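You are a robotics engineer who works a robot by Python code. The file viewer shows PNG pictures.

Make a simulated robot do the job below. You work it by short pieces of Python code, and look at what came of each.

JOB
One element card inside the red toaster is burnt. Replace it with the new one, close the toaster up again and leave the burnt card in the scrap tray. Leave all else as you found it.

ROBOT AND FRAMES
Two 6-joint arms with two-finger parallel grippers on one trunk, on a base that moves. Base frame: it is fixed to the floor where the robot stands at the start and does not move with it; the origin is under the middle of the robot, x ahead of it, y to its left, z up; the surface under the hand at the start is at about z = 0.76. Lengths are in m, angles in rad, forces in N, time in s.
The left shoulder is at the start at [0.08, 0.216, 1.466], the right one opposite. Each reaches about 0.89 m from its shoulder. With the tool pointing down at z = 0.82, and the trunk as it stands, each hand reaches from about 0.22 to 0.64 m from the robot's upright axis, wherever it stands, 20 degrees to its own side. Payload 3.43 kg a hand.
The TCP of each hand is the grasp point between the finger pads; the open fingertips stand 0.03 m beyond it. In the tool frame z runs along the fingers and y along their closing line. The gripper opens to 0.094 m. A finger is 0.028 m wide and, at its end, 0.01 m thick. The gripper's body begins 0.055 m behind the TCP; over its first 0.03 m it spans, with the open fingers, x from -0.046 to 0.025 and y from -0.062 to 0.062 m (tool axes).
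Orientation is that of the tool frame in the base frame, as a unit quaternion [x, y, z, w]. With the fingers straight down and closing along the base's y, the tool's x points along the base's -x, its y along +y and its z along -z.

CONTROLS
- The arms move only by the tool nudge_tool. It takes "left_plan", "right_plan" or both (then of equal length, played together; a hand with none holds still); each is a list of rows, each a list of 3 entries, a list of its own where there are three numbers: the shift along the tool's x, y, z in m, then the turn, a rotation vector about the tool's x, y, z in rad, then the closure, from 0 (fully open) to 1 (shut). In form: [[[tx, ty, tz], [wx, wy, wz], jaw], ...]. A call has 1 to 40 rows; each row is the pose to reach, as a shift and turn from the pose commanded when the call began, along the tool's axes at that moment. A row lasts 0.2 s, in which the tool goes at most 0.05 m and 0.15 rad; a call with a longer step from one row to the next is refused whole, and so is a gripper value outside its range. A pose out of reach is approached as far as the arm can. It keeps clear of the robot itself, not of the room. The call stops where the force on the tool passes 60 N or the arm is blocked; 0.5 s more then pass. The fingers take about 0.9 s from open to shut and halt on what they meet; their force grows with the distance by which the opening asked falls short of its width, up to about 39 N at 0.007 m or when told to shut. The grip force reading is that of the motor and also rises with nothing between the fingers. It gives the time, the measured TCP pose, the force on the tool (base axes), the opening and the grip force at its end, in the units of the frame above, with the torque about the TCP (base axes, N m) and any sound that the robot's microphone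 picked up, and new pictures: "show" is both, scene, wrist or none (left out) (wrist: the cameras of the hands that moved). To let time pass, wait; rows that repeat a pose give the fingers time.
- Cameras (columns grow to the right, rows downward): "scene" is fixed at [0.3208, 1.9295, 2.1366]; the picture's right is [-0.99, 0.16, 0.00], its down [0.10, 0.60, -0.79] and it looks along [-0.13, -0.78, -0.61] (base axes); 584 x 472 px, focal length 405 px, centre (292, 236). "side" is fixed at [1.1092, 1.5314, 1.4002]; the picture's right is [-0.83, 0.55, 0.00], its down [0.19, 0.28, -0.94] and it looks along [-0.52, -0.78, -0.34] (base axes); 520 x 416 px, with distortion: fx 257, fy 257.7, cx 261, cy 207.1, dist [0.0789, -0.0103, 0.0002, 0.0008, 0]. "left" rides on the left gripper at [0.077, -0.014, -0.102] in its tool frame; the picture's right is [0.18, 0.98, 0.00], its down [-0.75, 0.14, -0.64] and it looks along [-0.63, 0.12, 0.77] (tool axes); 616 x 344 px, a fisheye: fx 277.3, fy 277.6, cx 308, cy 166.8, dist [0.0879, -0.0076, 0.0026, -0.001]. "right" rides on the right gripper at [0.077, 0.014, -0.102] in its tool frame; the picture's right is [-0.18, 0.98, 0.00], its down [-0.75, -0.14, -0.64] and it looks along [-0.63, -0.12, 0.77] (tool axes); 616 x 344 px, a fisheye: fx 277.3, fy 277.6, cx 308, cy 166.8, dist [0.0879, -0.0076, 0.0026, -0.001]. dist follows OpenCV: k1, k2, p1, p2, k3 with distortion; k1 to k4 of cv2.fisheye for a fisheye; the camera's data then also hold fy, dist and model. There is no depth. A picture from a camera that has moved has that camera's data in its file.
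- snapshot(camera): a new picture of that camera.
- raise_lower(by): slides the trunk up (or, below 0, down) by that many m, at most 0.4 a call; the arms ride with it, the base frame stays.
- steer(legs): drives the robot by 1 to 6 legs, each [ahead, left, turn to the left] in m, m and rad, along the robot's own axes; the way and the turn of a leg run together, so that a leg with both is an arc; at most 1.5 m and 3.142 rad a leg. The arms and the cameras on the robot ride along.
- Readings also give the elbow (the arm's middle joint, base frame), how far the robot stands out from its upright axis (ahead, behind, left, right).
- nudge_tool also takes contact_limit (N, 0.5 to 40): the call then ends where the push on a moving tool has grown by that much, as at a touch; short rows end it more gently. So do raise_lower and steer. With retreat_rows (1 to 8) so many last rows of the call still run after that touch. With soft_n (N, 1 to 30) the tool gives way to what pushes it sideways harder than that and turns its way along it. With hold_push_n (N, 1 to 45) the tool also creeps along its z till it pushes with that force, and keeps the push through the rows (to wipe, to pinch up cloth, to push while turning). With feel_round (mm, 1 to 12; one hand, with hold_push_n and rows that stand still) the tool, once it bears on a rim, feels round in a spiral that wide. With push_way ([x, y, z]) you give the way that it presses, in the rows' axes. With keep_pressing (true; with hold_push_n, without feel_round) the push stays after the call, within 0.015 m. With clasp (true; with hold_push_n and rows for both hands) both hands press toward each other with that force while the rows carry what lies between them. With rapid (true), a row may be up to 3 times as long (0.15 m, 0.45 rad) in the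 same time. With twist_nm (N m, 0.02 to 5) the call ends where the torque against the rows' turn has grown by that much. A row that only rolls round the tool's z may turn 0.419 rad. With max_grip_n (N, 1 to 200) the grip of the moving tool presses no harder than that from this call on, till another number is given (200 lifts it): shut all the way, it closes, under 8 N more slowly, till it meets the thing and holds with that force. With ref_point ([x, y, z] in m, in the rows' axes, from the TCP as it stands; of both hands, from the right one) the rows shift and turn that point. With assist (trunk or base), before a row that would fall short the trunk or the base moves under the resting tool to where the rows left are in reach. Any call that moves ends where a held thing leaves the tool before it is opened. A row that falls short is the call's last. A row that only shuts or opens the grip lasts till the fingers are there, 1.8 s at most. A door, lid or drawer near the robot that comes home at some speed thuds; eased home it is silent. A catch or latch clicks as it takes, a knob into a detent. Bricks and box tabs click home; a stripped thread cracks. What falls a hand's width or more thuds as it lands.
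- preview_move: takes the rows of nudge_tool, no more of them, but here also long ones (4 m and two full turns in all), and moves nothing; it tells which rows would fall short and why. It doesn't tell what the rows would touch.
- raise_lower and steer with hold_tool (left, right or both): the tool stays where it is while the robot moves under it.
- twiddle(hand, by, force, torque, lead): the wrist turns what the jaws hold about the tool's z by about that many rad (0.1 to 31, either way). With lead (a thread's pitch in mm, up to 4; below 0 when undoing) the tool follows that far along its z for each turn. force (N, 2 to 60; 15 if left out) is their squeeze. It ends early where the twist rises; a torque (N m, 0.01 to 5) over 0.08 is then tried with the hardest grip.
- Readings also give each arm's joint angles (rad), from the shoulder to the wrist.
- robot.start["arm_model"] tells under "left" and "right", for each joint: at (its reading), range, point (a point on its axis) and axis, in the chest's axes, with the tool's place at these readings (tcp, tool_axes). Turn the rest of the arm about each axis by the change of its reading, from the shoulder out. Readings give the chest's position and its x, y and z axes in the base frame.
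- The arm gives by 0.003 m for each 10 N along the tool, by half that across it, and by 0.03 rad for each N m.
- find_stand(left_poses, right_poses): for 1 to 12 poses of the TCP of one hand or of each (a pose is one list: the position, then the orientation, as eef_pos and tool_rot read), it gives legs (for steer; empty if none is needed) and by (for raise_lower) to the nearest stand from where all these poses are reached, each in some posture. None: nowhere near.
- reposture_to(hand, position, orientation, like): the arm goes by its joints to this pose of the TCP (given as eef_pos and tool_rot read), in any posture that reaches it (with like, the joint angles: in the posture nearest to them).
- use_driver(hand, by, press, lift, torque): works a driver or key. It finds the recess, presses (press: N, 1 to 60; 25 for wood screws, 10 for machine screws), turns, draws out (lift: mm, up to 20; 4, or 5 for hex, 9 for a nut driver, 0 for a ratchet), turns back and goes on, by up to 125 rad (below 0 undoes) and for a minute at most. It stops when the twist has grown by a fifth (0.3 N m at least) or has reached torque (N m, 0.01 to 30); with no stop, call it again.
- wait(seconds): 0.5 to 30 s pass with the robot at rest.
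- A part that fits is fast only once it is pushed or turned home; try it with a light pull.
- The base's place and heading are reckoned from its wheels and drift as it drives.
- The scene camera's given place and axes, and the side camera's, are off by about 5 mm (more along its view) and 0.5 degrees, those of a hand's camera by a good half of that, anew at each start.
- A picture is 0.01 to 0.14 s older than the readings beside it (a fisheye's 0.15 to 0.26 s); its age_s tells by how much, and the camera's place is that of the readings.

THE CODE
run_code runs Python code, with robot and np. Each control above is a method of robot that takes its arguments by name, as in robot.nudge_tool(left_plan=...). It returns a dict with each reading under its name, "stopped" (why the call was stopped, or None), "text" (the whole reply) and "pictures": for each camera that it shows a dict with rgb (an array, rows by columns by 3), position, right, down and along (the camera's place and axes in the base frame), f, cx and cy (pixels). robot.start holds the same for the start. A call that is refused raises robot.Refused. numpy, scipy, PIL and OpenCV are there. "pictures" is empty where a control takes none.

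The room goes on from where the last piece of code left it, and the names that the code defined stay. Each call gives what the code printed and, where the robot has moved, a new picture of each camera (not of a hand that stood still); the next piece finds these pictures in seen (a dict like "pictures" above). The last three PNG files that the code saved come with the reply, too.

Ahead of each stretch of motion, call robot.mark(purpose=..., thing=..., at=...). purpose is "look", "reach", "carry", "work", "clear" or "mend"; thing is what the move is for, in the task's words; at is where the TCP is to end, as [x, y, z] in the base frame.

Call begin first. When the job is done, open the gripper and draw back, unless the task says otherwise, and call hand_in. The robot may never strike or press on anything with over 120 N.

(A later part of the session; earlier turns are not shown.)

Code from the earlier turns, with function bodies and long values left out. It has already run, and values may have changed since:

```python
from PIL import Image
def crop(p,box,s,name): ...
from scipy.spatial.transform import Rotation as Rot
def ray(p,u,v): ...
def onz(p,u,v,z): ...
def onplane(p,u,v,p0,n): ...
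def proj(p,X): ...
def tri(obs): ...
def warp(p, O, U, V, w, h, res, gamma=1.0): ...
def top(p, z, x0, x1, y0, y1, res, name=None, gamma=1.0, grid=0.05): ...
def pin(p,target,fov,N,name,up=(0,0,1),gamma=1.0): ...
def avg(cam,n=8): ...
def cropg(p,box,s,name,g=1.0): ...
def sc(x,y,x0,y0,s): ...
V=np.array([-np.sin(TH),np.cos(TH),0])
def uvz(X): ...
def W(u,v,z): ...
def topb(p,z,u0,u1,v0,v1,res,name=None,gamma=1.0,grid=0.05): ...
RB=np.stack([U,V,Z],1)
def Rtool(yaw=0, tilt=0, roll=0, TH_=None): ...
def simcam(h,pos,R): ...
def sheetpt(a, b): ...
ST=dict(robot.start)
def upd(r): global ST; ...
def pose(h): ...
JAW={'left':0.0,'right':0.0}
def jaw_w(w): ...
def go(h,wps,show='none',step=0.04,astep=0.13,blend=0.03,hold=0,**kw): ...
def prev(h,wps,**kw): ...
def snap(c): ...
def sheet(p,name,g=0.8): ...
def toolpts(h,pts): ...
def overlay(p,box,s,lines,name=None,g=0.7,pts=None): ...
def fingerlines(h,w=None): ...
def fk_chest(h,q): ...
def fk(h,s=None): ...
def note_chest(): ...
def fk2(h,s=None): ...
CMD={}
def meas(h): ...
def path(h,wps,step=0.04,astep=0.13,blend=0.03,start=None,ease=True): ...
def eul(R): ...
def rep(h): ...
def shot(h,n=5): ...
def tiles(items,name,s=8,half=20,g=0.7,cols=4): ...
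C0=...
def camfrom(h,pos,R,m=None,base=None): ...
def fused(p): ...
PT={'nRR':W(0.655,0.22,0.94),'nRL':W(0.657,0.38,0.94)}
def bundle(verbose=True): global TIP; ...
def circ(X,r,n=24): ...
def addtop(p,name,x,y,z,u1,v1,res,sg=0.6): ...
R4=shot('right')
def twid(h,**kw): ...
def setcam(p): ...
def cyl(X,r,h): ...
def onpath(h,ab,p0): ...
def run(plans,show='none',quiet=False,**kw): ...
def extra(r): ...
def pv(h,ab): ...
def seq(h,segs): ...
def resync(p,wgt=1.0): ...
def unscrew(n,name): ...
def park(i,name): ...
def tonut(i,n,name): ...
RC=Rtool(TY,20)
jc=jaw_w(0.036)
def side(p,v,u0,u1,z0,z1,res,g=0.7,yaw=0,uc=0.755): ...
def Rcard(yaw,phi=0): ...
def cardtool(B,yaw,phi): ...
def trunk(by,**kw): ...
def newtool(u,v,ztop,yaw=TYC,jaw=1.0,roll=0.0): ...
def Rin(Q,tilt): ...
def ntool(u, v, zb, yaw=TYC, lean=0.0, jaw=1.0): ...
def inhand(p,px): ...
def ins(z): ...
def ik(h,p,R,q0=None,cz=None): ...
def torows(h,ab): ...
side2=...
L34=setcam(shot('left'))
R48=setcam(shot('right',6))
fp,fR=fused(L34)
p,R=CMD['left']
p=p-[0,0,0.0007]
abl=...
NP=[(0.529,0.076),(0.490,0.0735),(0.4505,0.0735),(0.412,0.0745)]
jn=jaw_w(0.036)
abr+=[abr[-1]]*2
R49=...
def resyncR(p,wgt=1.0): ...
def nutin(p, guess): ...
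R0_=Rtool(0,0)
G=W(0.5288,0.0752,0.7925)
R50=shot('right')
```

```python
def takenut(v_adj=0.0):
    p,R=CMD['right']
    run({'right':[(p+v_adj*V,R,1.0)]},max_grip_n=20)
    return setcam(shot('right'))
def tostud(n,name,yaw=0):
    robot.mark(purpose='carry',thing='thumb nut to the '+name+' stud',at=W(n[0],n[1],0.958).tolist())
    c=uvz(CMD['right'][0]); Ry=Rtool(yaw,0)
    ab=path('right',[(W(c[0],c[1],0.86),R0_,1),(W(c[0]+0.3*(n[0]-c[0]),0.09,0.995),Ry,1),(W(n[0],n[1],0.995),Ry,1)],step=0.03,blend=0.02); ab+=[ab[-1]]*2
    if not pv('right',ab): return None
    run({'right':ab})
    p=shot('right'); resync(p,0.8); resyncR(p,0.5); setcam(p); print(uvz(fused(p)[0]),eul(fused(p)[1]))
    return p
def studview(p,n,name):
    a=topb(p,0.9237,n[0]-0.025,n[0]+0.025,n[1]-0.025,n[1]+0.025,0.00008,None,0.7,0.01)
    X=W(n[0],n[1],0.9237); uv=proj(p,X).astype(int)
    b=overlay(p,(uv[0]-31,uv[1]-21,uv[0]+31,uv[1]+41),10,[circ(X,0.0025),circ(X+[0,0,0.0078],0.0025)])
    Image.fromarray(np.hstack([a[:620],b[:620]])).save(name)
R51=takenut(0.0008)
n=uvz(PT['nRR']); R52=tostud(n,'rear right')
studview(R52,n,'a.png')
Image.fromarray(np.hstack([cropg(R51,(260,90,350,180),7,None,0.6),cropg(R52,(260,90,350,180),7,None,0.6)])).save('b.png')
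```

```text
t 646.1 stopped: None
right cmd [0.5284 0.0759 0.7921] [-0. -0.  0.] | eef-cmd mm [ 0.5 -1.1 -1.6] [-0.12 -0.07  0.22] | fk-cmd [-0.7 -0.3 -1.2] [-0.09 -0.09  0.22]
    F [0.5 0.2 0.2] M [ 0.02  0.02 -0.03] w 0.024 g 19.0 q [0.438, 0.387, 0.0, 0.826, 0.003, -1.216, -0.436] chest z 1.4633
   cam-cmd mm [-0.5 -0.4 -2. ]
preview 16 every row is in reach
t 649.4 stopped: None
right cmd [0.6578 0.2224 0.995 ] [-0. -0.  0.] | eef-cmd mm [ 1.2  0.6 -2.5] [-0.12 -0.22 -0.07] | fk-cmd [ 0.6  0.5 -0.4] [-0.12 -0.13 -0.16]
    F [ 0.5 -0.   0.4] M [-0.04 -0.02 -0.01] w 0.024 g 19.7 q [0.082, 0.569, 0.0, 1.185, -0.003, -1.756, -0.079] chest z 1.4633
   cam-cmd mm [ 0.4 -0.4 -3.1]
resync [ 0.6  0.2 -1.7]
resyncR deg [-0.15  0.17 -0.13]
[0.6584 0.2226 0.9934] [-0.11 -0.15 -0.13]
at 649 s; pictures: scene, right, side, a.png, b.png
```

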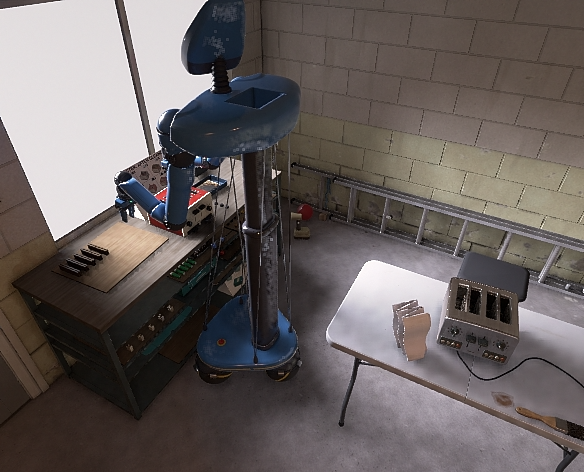

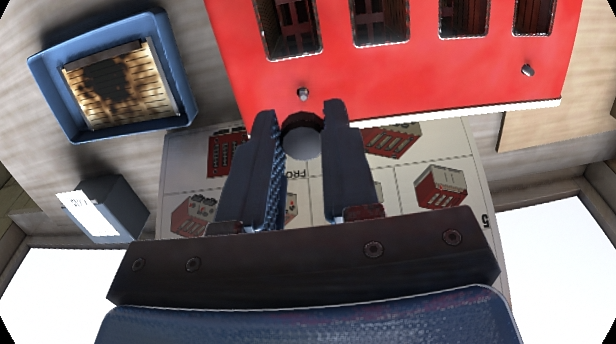

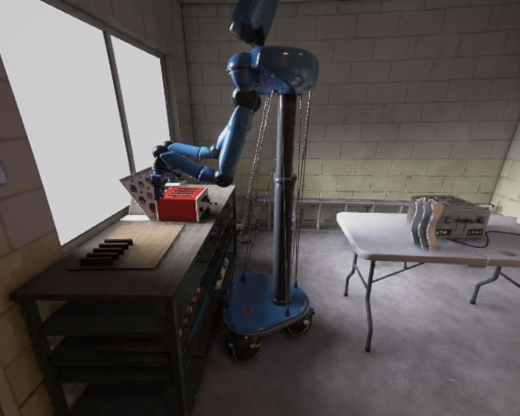

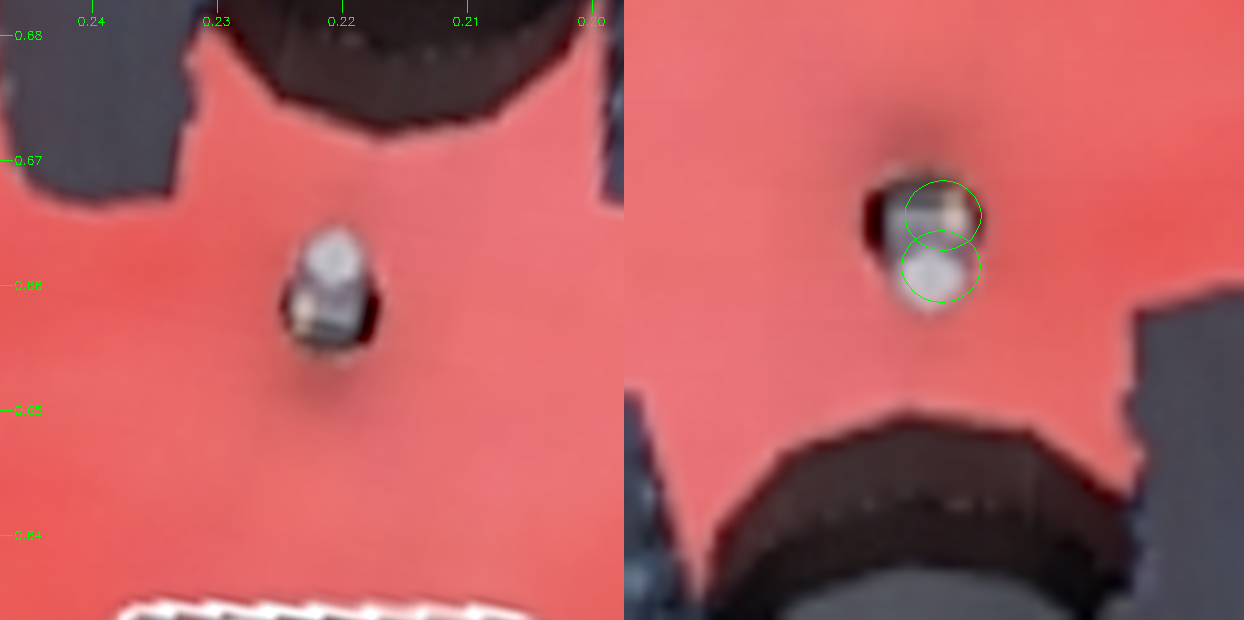

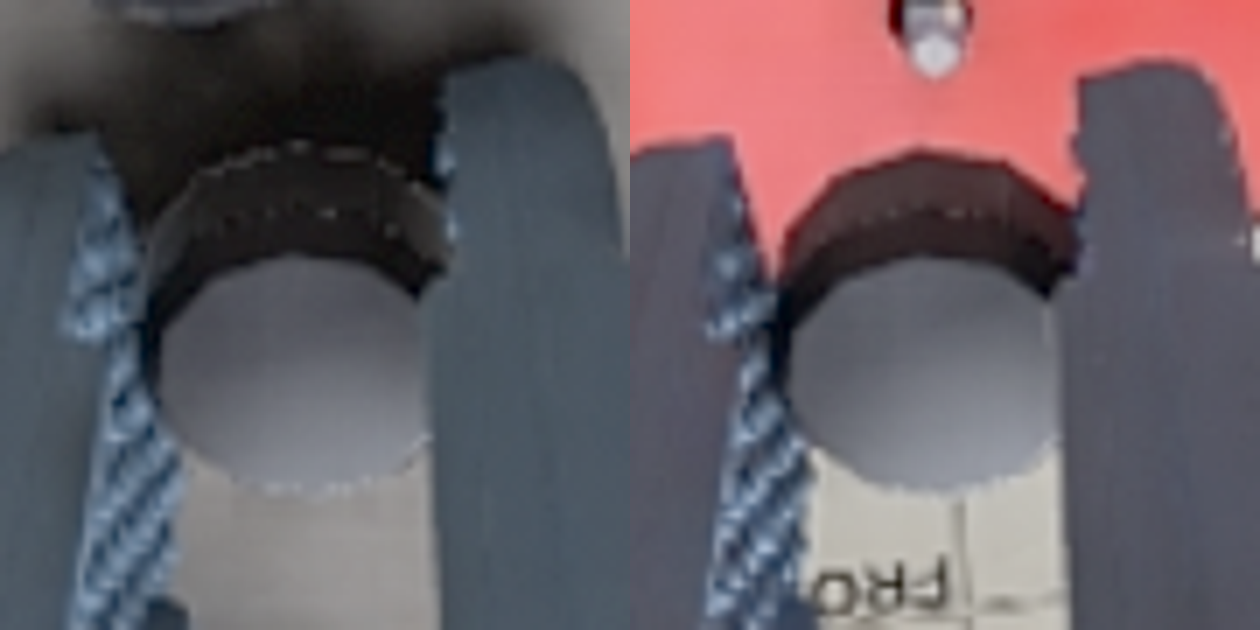

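```python
ct=camfrom('right',np.zeros(3),np.eye(3))
def nut_tool(px,depth): return onplane(ct,*px,[0,0,depth],[0,0,1.])
print('nut in tool',nut_tool(sc(300,372,260,90,7),0.0117))
def setnut(u,v,yaw=0):
    Ry=Rtool(yaw,0)
    go('right',[(W(u,v,0.985),Ry,1),(W(u,v,0.966),Ry,1)],step=0.012,blend=0.003)
    go('right',[(W(u,v,0.949),Ry,1)],step=0.0025,contact_limit=3)
    p=setcam(shot('right')); print(uvz(fused(p)[0]),eul(fused(p)[1])); return p
R53=setnut(0.658,0.2219)
cropg(R53,(240,60,370,190),7,'a.png',0.6)
```

```text
nut in tool [-0.00032862 -0.00049288  0.0117    ]
t 650.5 stopped: None
right cmd [0.658  0.2219 0.966 ] [-0. -0.  0.] | eef-cmd mm [-1.1 -0.1 -0.3] [-0.12 -0.29 -0.22] | fk-cmd [-1.   0.  -0.4] [-0.16 -0.36 -0.15]
    F [ 0.   0.1 -0.7] M [-0.02  0.02  0.01] w 0.024 g 19.0 q [0.084, 0.565, 0.0, 1.101, -0.003, -1.672, -0.08] chest z 1.4633
t 652.1 stopped: stopped in row 6 (right hand): the force on the tool changed by as much as was asked; the commanded pose now lies on the row's line, as far along as the tool got
right cmd [0.658  0.2219 0.9577] [-0. -0.  0.] | eef-cmd mm [-0.8 -0.3 -0.5] [-0.12 -0.22 -0.07] | fk-cmd [-0.7  0.2  0.5] [-0.04 -0.36 -0.09]
    F [ 0.   1.  -1.1] M [ 0.07  0.01 -0.02] w 0.024 g 18.6 q [0.084, 0.567, 0.0, 1.075, -0.002, -1.648, -0.082] chest z 1.4632
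   cam-cmd mm [ 0.   1.1 -0. ]
[0.6575 0.2221 0.9578] [-0.07 -0.23 -0.07]
at 652 s; pictures: scene, right, side, a.png
```

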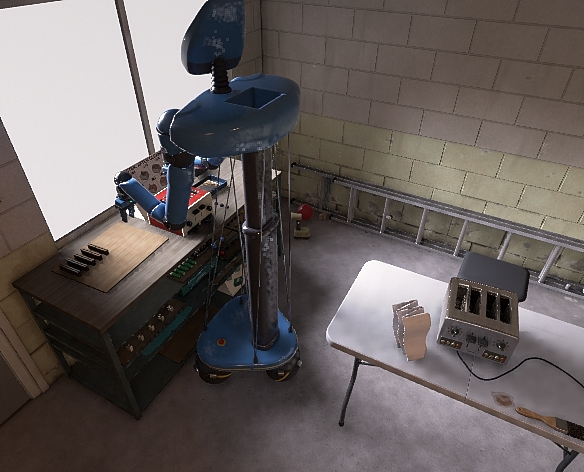

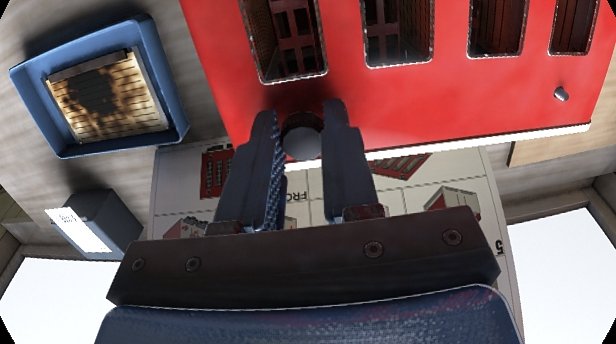

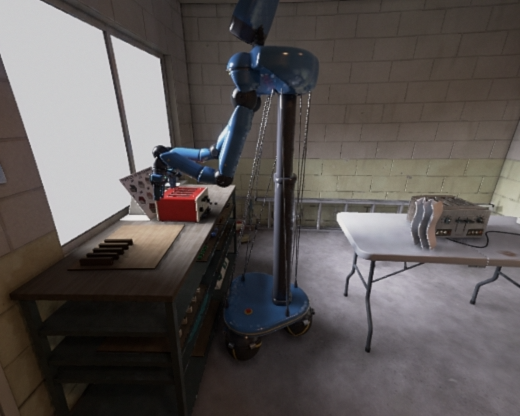

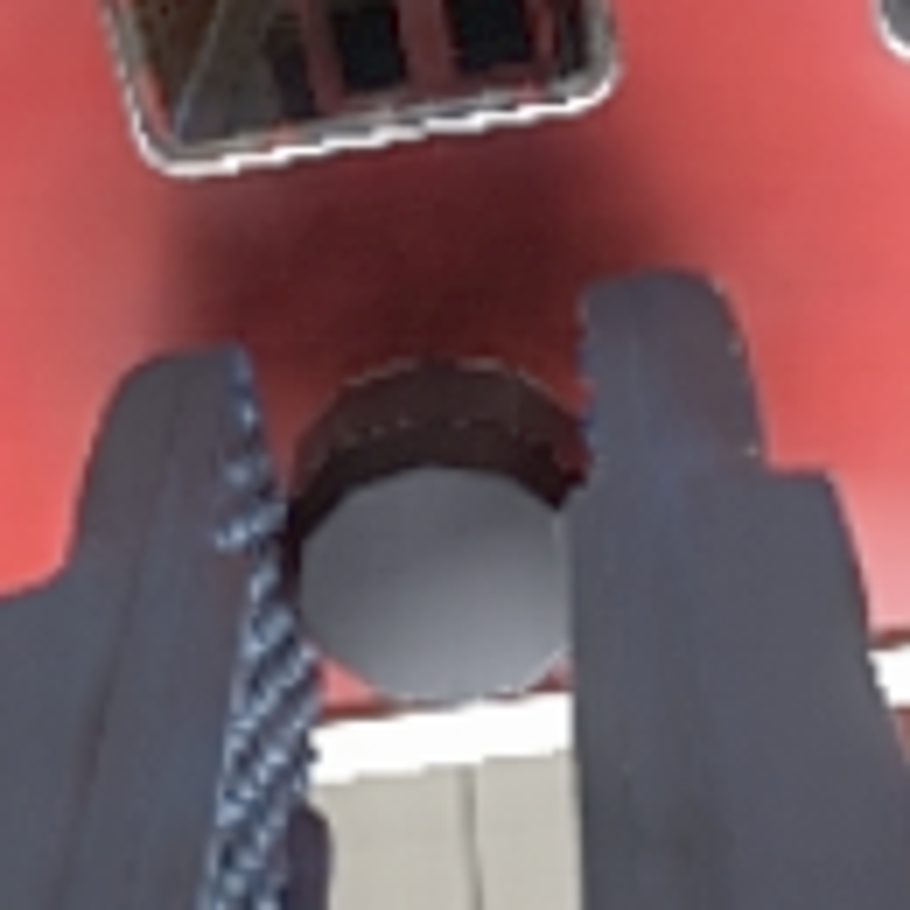

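```python
def startthread(name,ang=150):
    p,R=CMD['right']
    robot.mark(purpose='work',thing=name+' thumb nut: screw on',at=(p-[0,0,0.006]).tolist())
    n=int(np.ceil(np.radians(ang)/0.25))
    ab=[(p,R,1.0)]*2+[(p,R@Rot.from_euler('z',ang*(i+1)/n,degrees=True).as_matrix(),1.0) for i in range(n)]
    run({'right':ab},hold_push_n=4)
    print('z',meas('right')[0][2])
def pulltest():
    p,R=CMD['right']; z0=meas('right')[0][2]
    run({'right':[(p+[0,0,0.001*k],R,1.0) for k in (1,2,3,4)]},contact_limit=6)
    print('rose',meas('right')[0][2]-z0)
startthread('rear right')
R54=setcam(shot('right'))
pulltest()
R55=setcam(shot('right'))
Image.fromarray(np.hstack([cropg(R54,(240,60,370,190),5,None,0.6),cropg(R55,(240,60,370,190),5,None,0.6)])).save('b.png')
```

```text
(cmd reset to measured)
t 655.2 stopped: None
right cmd [0.6586 0.2223 0.9547] [-149.97   -0.29   -0.03] | eef-cmd mm [0.9 0.3 0. ] [-150.04   -0.34   -0.02] | fk-cmd [-0.9 -0.3 -0. ] [-149.91   -0.23   -0.04]
    F [1.5 3.1 3.6] M [ 0.02 -0.01  0.01] w 0.0239 g 18.6 q [0.086, 0.562, 0.0, 1.073, 0.003, -1.632, 2.532] chest z 1.463
z 0.9546918912224339
   cam-cmd mm [ 0.3 -0.7  0.1]
t 656.2 stopped: None
right cmd [0.6586 0.2223 0.9587] [-149.97   -0.29   -0.03] | eef-cmd mm [ 0.9  0.3 -4. ] [-150.04   -0.34   -0.02] | fk-cmd [-1.  -0.3 -2.3] [-150.02   -0.38    0.06]
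    F [ 2.5  1.8 -3.2] M [ 0.04 -0.09  0.02] w 0.0239 g 18.9 q [0.086, 0.559, 0.0, 1.084, 0.003, -1.637, 2.534] chest z 1.4628
rose 0.0008402536822671447
   cam-cmd mm [ 0.4 -0.8 -4. ]
at 656 s; pictures: scene, right, side, b.png
```

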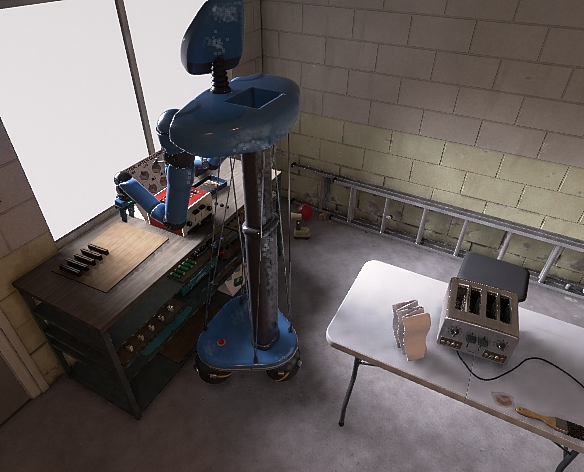

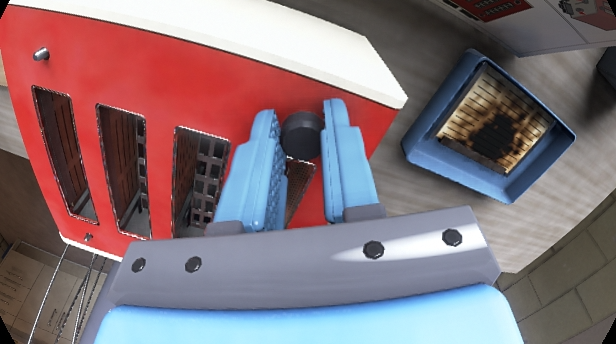

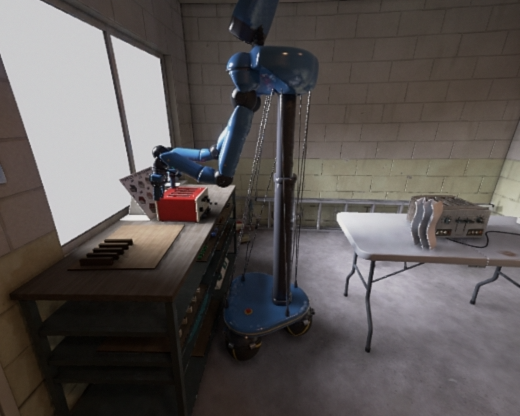

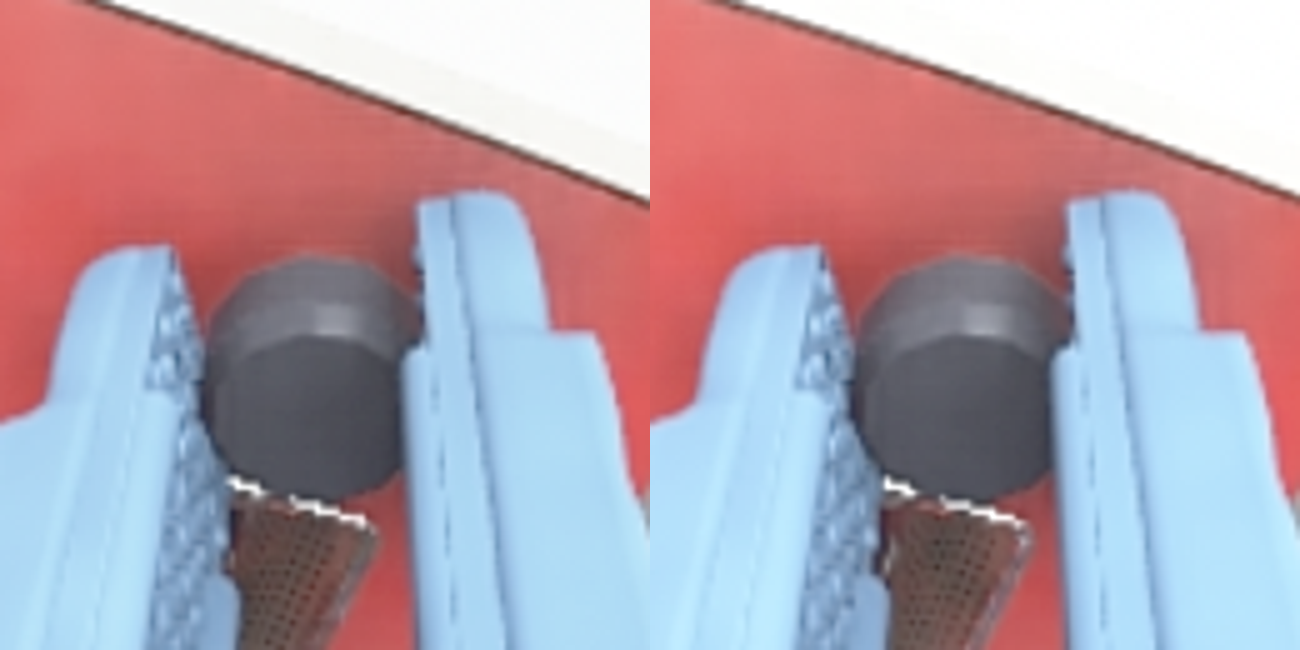

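```python
def tighten():
    for i in range(3):
        r=twid('right',by=31,force=15,torque=0.3,lead=1.5)
        if r['stopped']: break
    return r
r=twid('right',by=31,force=15,torque=0.3,lead=1.5)
R56=setcam(shot('right'))
overlay(R56,(265,90,345,170),8,cyl(PT['nRR'],0.0105,0.0),'a.png',g=0.55)
```

```text
t 718.1 stopped: None
   fingers rolled: 15.708
   strokes: 6
right cmd [0.6579 0.2228 0.9528] [-150.84    0.1    -0.12] | eef-cmd mm [1.  0.2 0.4] [-150.84    0.01   -0.11] | fk-cmd [-1.  -0.2 -0.4] [-150.83    0.2    -0.13]
    F [ 0.1 -0.7  0.4] M [ 0.   -0.04 -0.01] w 0.0581 g 0.1 q [0.084, 0.565, 0.0, 1.059, 0.0, -1.628, 2.55] chest z 1.4636
['left_mean force', 'right_mean force', 'fingers rolled', 'strokes']
   cam-cmd mm [ 0.2 -0.9 -2. ]
at 718 s; pictures: scene, right, side, a.png
```

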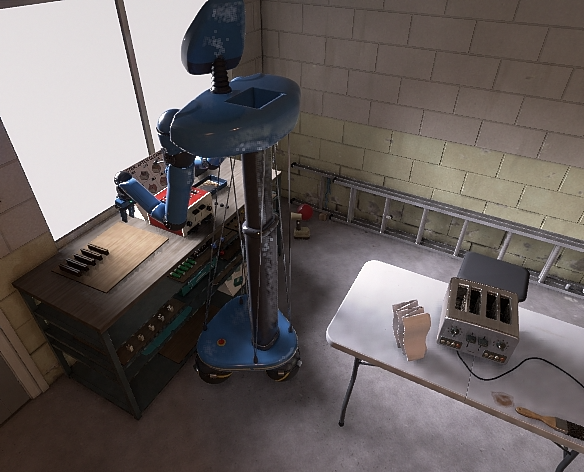

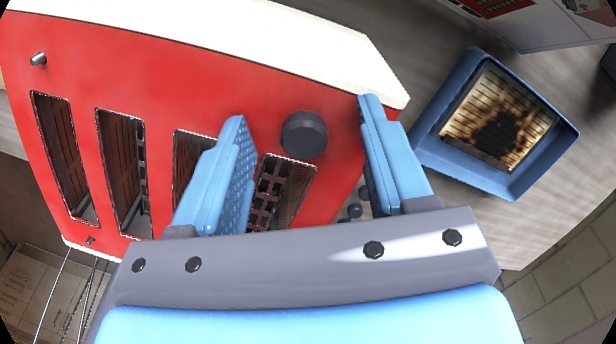

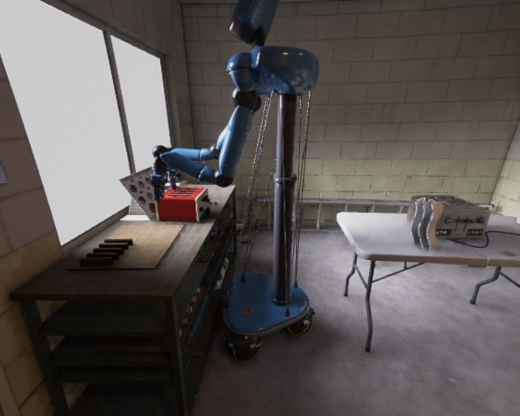

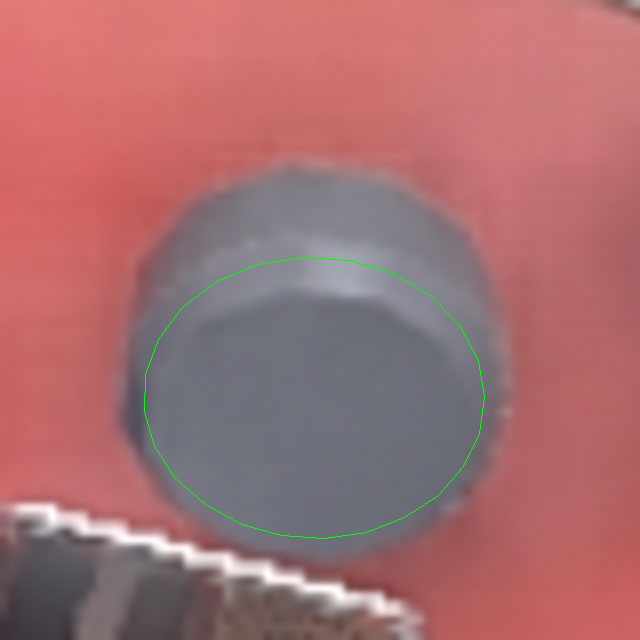

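```python
r=twid('right',by=15,force=15,torque=0.3,lead=1.5)
R57=setcam(shot('right'))
overlay(R57,(265,90,345,170),8,cyl(PT['nRR'],0.0105,0.0),'a.png',g=0.55)
```

```text
t 776.5 stopped: the twist at the wrist rose to the torque asked for
   fingers rolled: 8.151
   strokes: 5
right cmd [0.6581 0.2226 0.9536] [-83.11   0.28   0.18] | eef-cmd mm [ 0.6  0.  -0.2] [-83.09   0.21   0.14] | fk-cmd [-0.6 -0.   0.2] [-83.13   0.34   0.22]
    F [-0.8  0.6 -0.7] M [-0.05 -0.02 -0.01] w 0.0864 g 0.1 q [0.082, 0.56, 0.0, 1.072, -0.005, -1.627, 1.37] chest z 1.4636
['left_mean force', 'right_mean force', 'fingers rolled', 'strokes']
   cam-cmd mm [-0.9 -0.  -2.1]
at 777 s; pictures: scene, right, side, a.png
```

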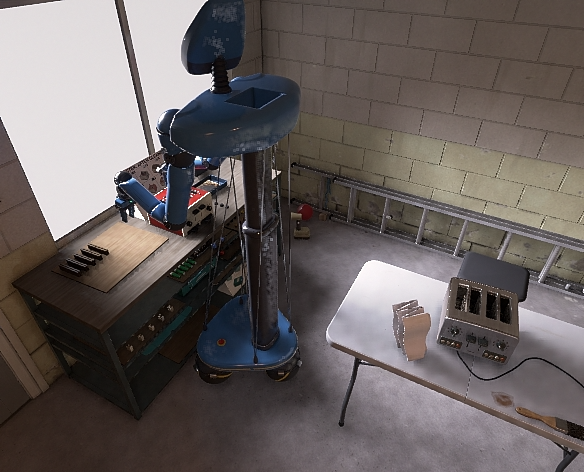

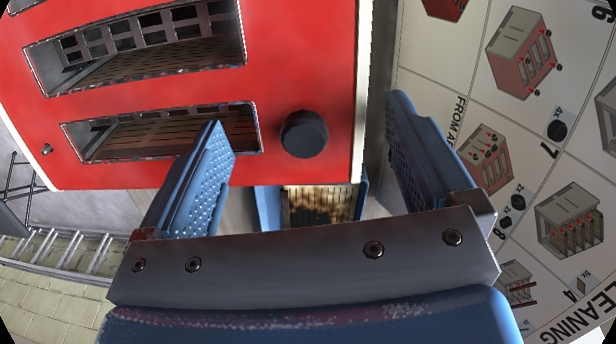

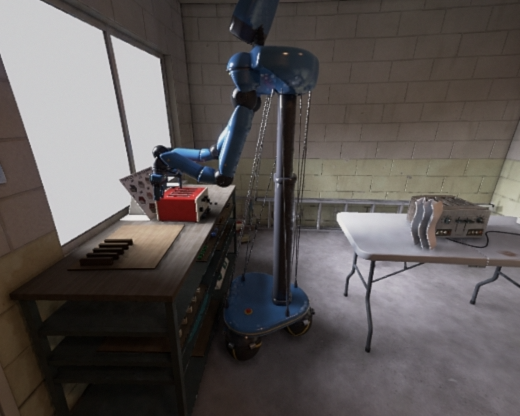

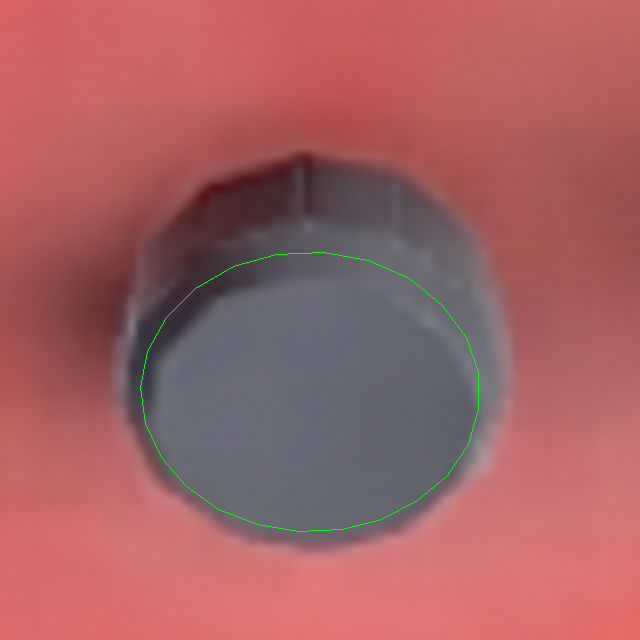

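```python
setcam(R4)
a=overlay(R4,(265,90,345,170),7,cyl(PT['nRR'],0.0105,0.0),g=0.55); b=overlay(R57,(265,90,345,170),7,cyl(PT['nRR'],0.0105,0.0),g=0.55)
Image.fromarray(np.hstack([a,b])).save('a.png')
a=topb(R4,0.9237,0.60,0.70,0.17,0.27,0.00016,None,0.7,0.01); b=topb(R57,0.9237,0.60,0.70,0.17,0.27,0.00016,None,0.7,0.01)
Image.fromarray(np.hstack([a,b])).save('b.png')
print(uvz(fused(R4)[0]),uvz(fused(R57)[0]))
```

```text
[0.6568 0.2225 0.9514] [0.6578 0.2226 0.9533]
at 777 s; pictures: a.png, b.png
```

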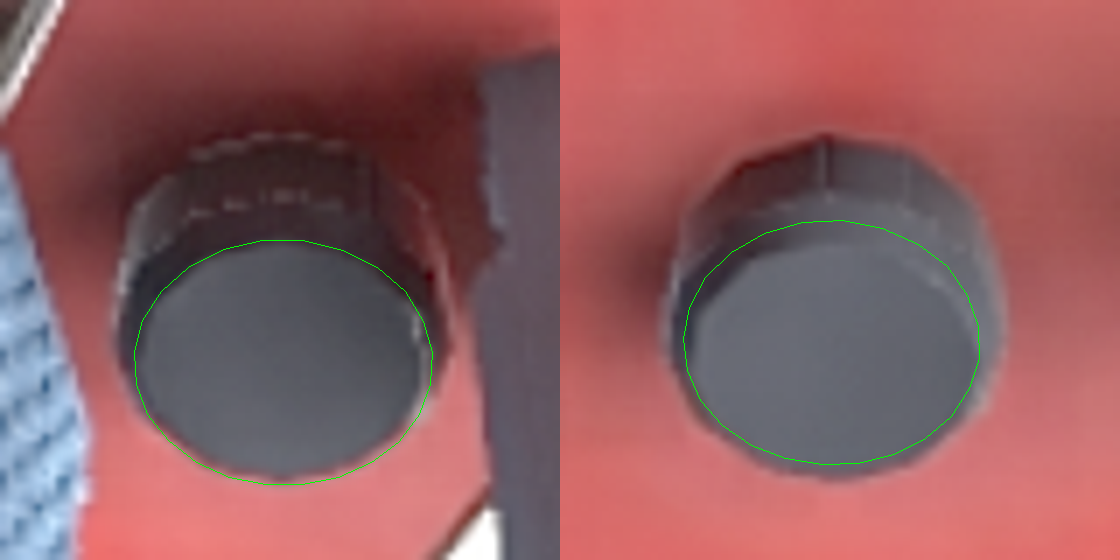

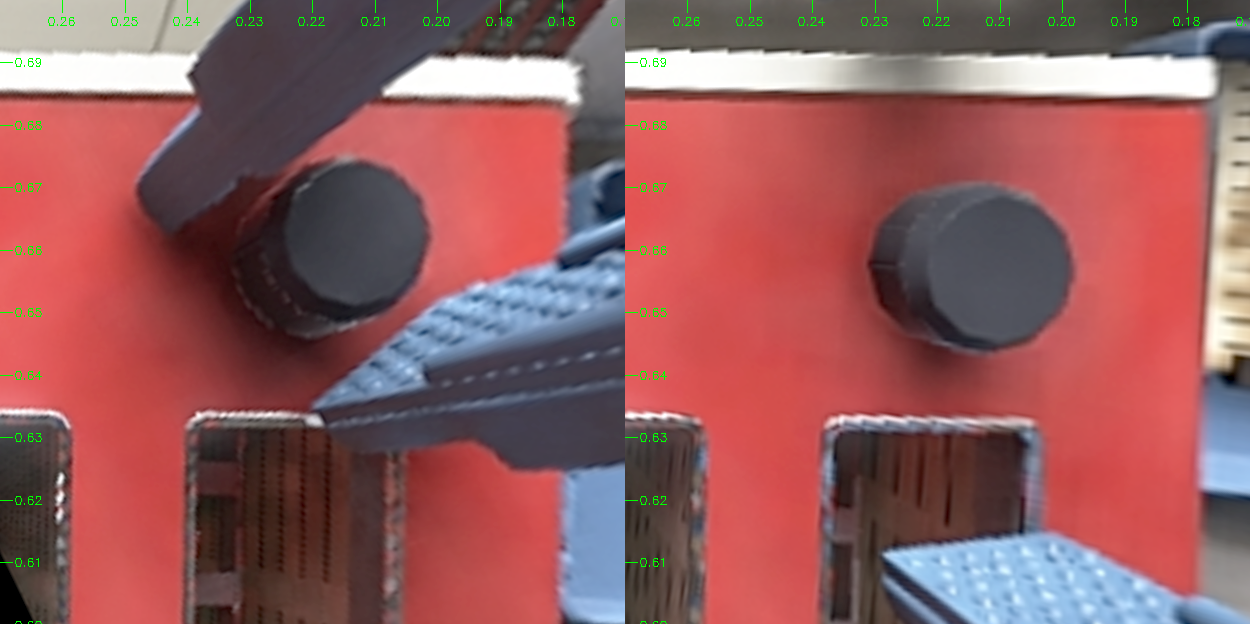

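```python
print(NP, {k:uvz(v) for k,v in PT.items()})
print(CMD, JAW)
```

```text
[(0.529, 0.076), (0.49, 0.0735), (0.4505, 0.0735), (0.412, 0.0745)] {'nRR': array([0.6578, 0.2224, 0.9389]), 'nRL': array([0.6602, 0.3839, 0.9388]), 's4RL': array([0.6343, 0.24  , 0.9237]), 's4RR': array([0.6339, 0.2044, 0.9237]), 's3RL': array([0.635 , 0.2935, 0.9237]), 's3RR': array([0.6346, 0.2583, 0.9237]), 's1RL': array([0.6361, 0.4018, 0.9236]), 's1RR': array([0.6358, 0.3658, 0.9238]), 's2RL': array([0.6354, 0.3479, 0.9238]), 's2RR': array([0.6351, 0.3122, 0.9238]), 'nFR': array([0.4722, 0.2243, 0.9389]), 's3FL': array([0.4969, 0.2951, 0.9237]), 's3FR': array([0.4967, 0.2602, 0.9237]), 's4FR': array([0.4959, 0.2061, 0.9237]), 'nFL': array([0.4751, 0.3862, 0.9389]), 's1FL': array([0.499 , 0.4032, 0.9237]), 's1FR': array([0.499 , 0.3678, 0.9237])}
{'left': (array([0.84274288, 0.19744477, 1.02      ]), array([[-0.79164447,  0.59482279,  0.13958828],
       [ 0.58578609,  0.80385686, -0.10328989],
       [-0.17364818,  0.        , -0.98480775]])), 'right': (array([ 0.66143578, -0.21248916,  0.95363808]), array([[ 0.49403594,  0.86944142,  0.00034098],
       [ 0.86942802, -0.49402607, -0.00575798],
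       [-0.00483777,  0.0031411 , -0.99998336]]))} {'left': 0.6170212765957447, 'right': 0.08085106382978724}
at 777 s; pictures: none, as the robot has not moved
```

```python
def tonut(i,via=None):
    u,v=NP[i]
    robot.mark(purpose='reach',thing='next thumb nut on the bench',at=W(u,v,0.7925).tolist())
    p,R=CMD['right']; c=uvz(p)
    wps=[(W(c[0],c[1],0.982),R,JAW['right'])]
    wps+=[(W(u+0.3*(c[0]-u),0.095,0.98),R0_,jn),(W(u,v,0.88),R0_,jn),(W(u,v,0.815),R0_,jn)]
    ab=path('right',wps,step=0.03,blend=0.015); ab+=[ab[-1]]*2
    if not pv('right',ab): return None
    run({'right':ab})
    p=shot('right'); resync(p,0.8); resyncR(p,0.5); setcam(p); print(uvz(fused(p)[0]),eul(fused(p)[1]))
    topb(p,0.7793,u-0.03,u+0.03,v-0.03,v+0.03,0.0001,'a.png',0.8,0.01)
    return p
p=tonut(1)
```

```text
preview 22 every row is in reach
t 781.0 stopped: None
right cmd [0.49   0.0735 0.815 ] [-0. -0.  0.] | eef-cmd mm [ 0.4 -0.  -0.1] [ 0.14  0.14 -0.44] | fk-cmd [0.  0.7 0.1] [ 0.14  0.02 -0.33]
    F [-0.7 -0.5 -0.7] M [ 0.01 -0.    0.02] w 0.0363 g 0.1 q [0.475, 0.225, 0.0, 1.148, -0.005, -1.37, -0.475] chest z 1.4636
   cam-cmd mm [-0.1 -0.2 -1.2]
resync [ 0.1  0.2 -0.3]
resyncR deg [-0.37 -0.07  0.13]
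[0.4901 0.0737 0.8148] [ 0.12  0.06 -0.33]
at 781 s; pictures: scene, right, side, a.png
```

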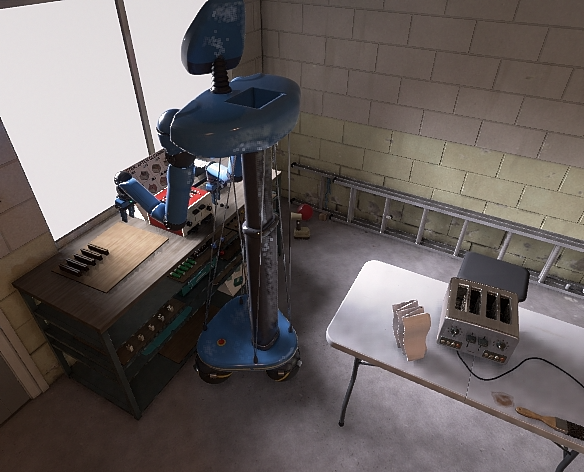

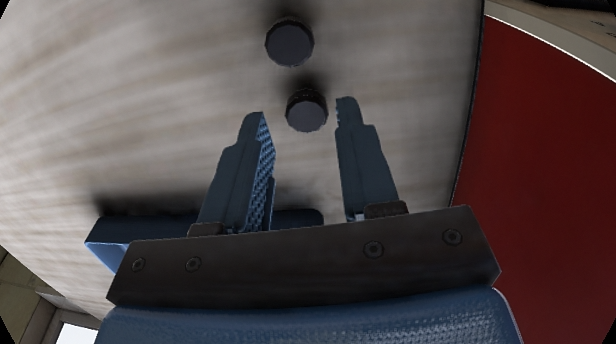

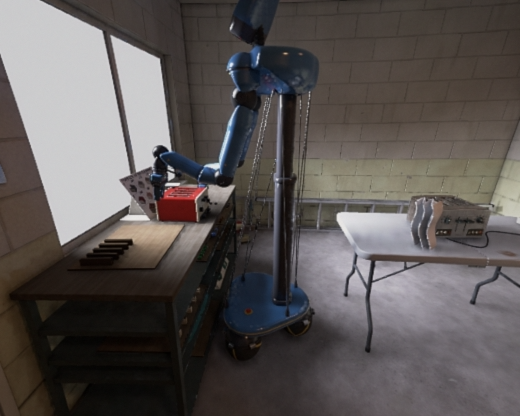

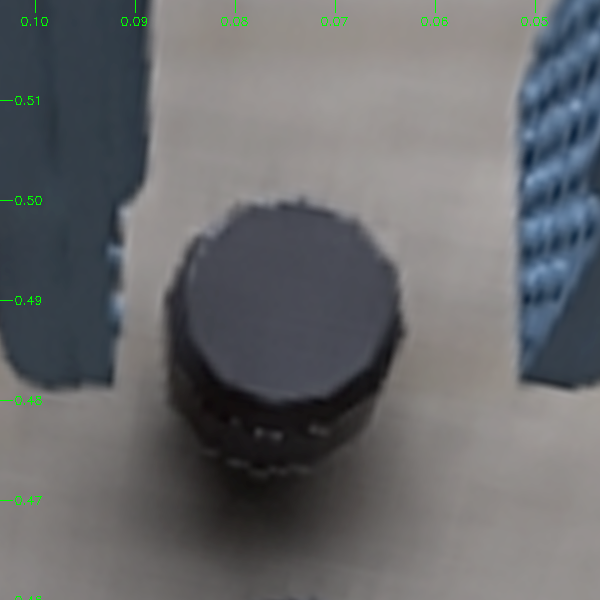

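```python
go('right',[(W(0.490,0.0742,0.7925),R0_,jn)],step=0.012)
p=takenut(0.0)
cropg(p,(240,50,380,180),6,'a.png') if False else None
im=Image.fromarray(p['rgb']).crop((240,50,380,180)).resize((840,780),Image.BICUBIC); im=Image.fromarray((255*(np.array(im)/255.)**0.7).astype(np.uint8)); im.save('a.png')
```

```text
t 782.1 stopped: None
right cmd [0.49   0.0742 0.7925] [-0. -0.  0.] | eef-cmd mm [-0.2 -0.8 -0.8] [0.03 0.22 0.43] | fk-cmd [ 0.4 -0.4  0.1] [0.11 0.22 0.43]
    F [ 0.1 -0.   0. ] M [0.   0.01 0.02] w 0.0363 g 0.1 q [0.482, 0.257, 0.0, 1.028, 0.009, -1.285, -0.485] chest z 1.4636
t 783.5 stopped: None
right cmd [0.49   0.0742 0.7925] [-0. -0.  0.] | eef-cmd mm [-0.5 -0.6 -0.4] [0.03 0.22 0.43] | fk-cmd [-0.7 -0.3  0.2] [0.14 0.07 0.39]
    F [ 1.3  0.2 -0.6] M [-0.03 -0.01 -0.02] w 0.0242 g 18.1 q [0.482, 0.255, 0.0, 1.031, 0.007, -1.288, -0.485] chest z 1.4636
   cam-cmd mm [-0.6 -1.5 -1.6]
at 783 s; pictures: scene, right, side, a.png
```

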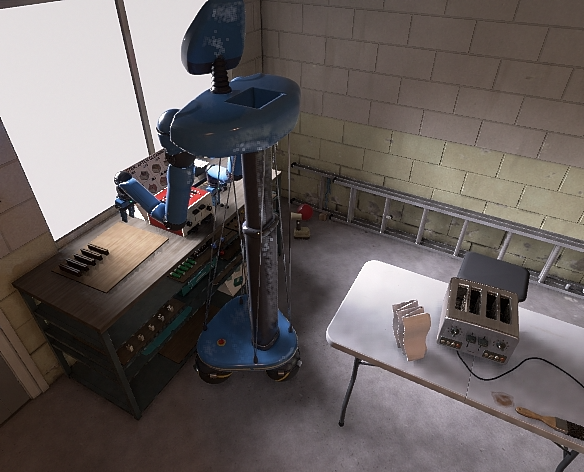

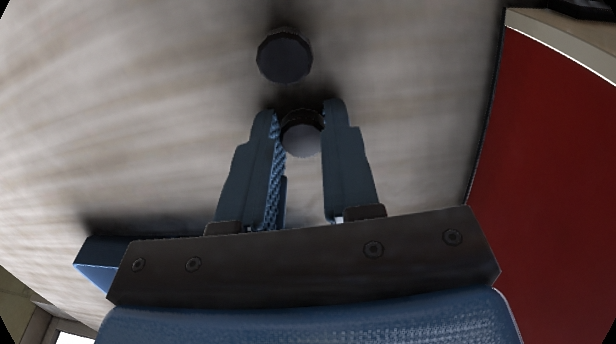

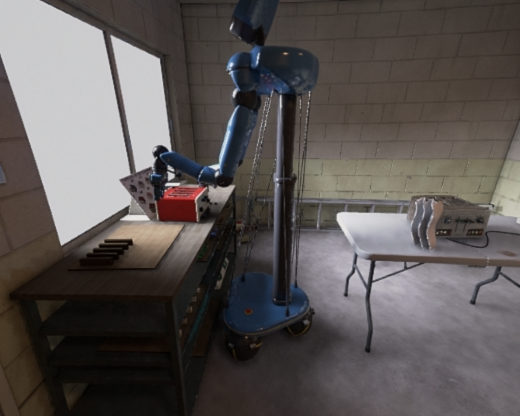

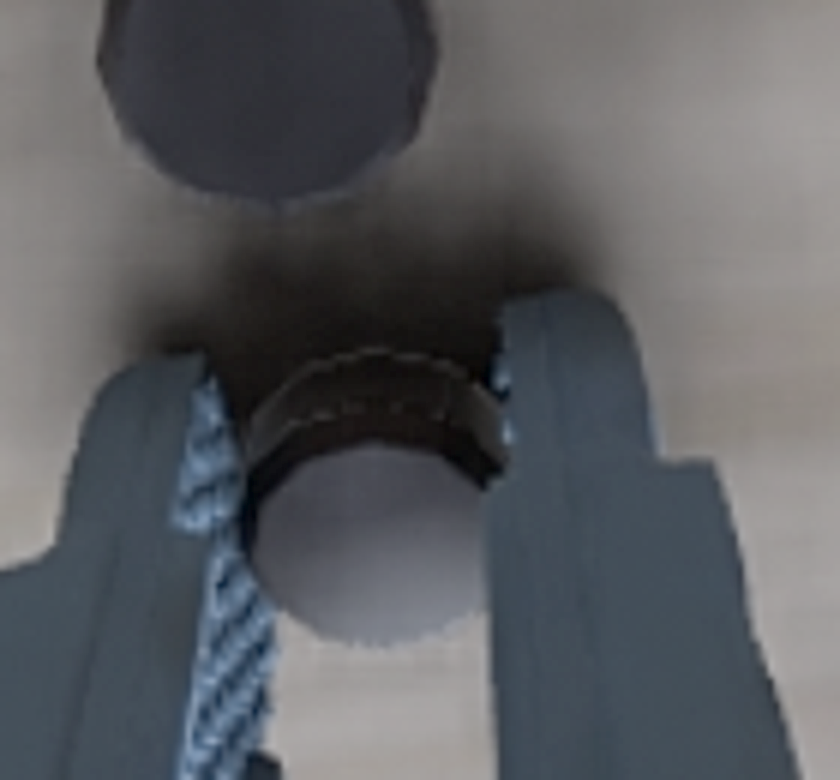

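```python
def tostud(n,name,yaw=0,zh=0.995):
    robot.mark(purpose='carry',thing='thumb nut to the '+name+' stud',at=W(n[0],n[1],0.958).tolist())
    c=uvz(CMD['right'][0]); Ry=Rtool(yaw,0)
    ab=path('right',[(W(c[0],c[1],0.86),R0_,1),(W(c[0]+0.3*(n[0]-c[0]),0.09,zh),Ry,1),(W(n[0],n[1],zh),Ry,1)],step=0.03,blend=0.02); ab+=[ab[-1]]*2
    if not pv('right',ab): return None
    run({'right':ab})
    p=shot('right'); resync(p,0.8); resyncR(p,0.5); setcam(p); print(uvz(fused(p)[0]),eul(fused(p)[1]))
    return p
n=uvz(PT['nFL'])
p=tostud(n,'front-left',zh=0.985)
if p is not None: studview(p,n,'a.png')
```

```text
preview 20 every row is in reach
t 787.6 stopped: None
right cmd [0.4751 0.3862 0.985 ] [-0. -0.  0.] | eef-cmd mm [-0.2  0.5 -0.6] [ 0.03 -0.    0.  ] | fk-cmd [-0.5 -0.7  0.4] [ 0.08 -0.   -0.  ]
    F [-0.4 -0.5  0.4] M [-0.02 -0.    0.  ] w 0.0242 g 18.4 q [-0.316, 0.091, 0.0, 1.862, 0.0, -1.953, 0.316] chest z 1.4636
   cam-cmd mm [-0.6 -1.5 -2.1]
resync [-0.5 -0.6 -0.5]
resyncR deg [ 0.   -0.01  0.06]
[0.4747 0.3857 0.9845] [0.05 0.   0.  ]
at 788 s; pictures: scene, right, side, a.png
```

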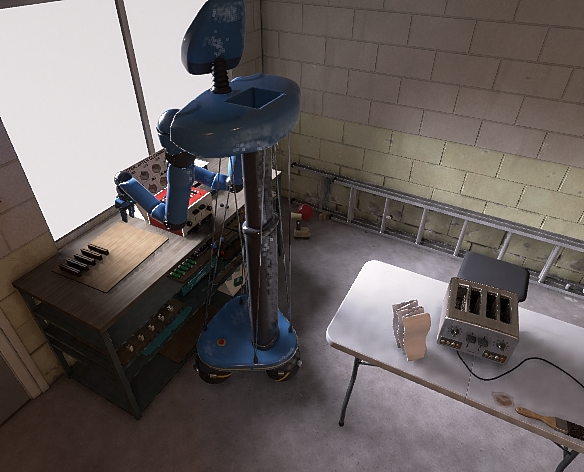

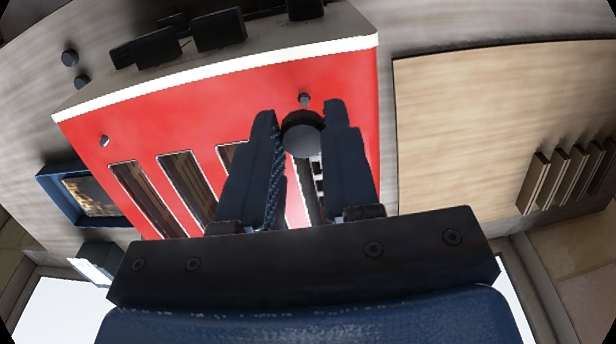

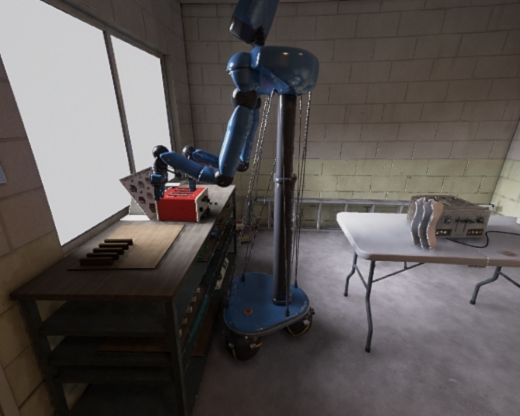

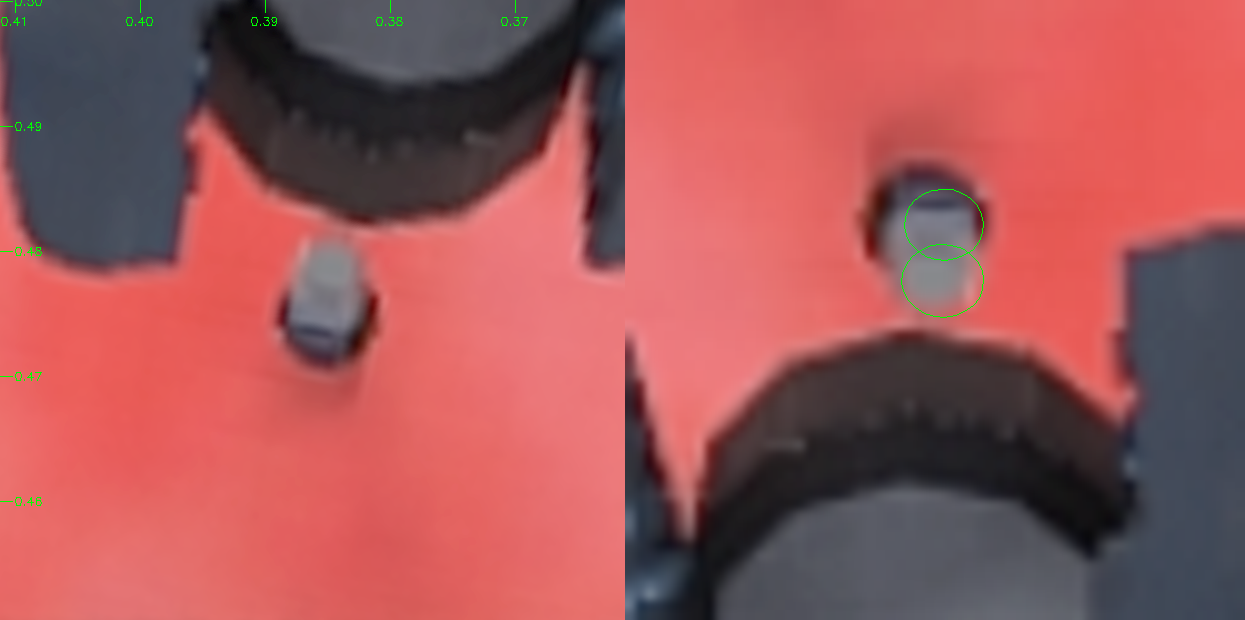

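```python
def setnut(u,v,yaw=0):
    Ry=Rtool(yaw,0)
    z=CMD['right'][0][2]
    wps=([(W(u,v,0.985),Ry,1)] if z>0.99 else [(W(u,v,0.976),Ry,1)])+[(W(u,v,0.966),Ry,1)]
    go('right',wps,step=0.012,blend=0.003)
    go('right',[(W(u,v,0.949),Ry,1)],step=0.0025,contact_limit=3)
    p=setcam(shot('right')); print(uvz(fused(p)[0]),eul(fused(p)[1])); return p
p=setnut(0.4750,0.3857)
def zoom(p,box=(240,50,380,180),s=6,g=0.7,name='a.png'):
    im=Image.fromarray(p['rgb'].astype(np.uint8)).crop(box).resize(((box[2]-box[0])*s,(box[3]-box[1])*s),Image.BICUBIC); im=Image.fromarray((255*(np.array(im)/255.)**g).astype(np.uint8)); im.save(name)
zoom(p)
```

```text
t 788.6 stopped: None
right cmd [0.475  0.3857 0.966 ] [-0. -0.  0.] | eef-cmd mm [ 0.  -1.1 -0.6] [ 0.03 -0.    0.  ] | fk-cmd [ 0.2 -0.8  0.6] [ 0.2 -0.  -0. ]
    F [-0.5 -0.3 -0.7] M [ 0.03 -0.    0.01] w 0.0242 g 18.1 q [-0.314, 0.08, 0.0, 1.815, 0.0, -1.895, 0.312] chest z 1.4636
t 790.1 stopped: stopped in row 5 (right hand): the force on the tool changed by as much as was asked; the commanded pose now lies on the row's line, as far along as the tool got
right cmd [0.475  0.3857 0.9599] [-0. -0.  0.] | eef-cmd mm [ 0.8  0.6 -0.8] [ 0.03 -0.    0.  ] | fk-cmd [0.6 1.4 0.8] [0.23 0.02 0.12]
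    F [-1.   0.1 -0.9] M [0.03 0.05 0.  ] w 0.0242 g 18.6 q [-0.318, 0.079, 0.0, 1.798, 0.002, -1.876, 0.316] chest z 1.4635
   cam-cmd mm [-0.5 -0.8 -1.9]
[0.4753 0.3862 0.9597] [ 0.12 -0.03  0.06]
at 790 s; pictures: scene, right, side, a.png
```

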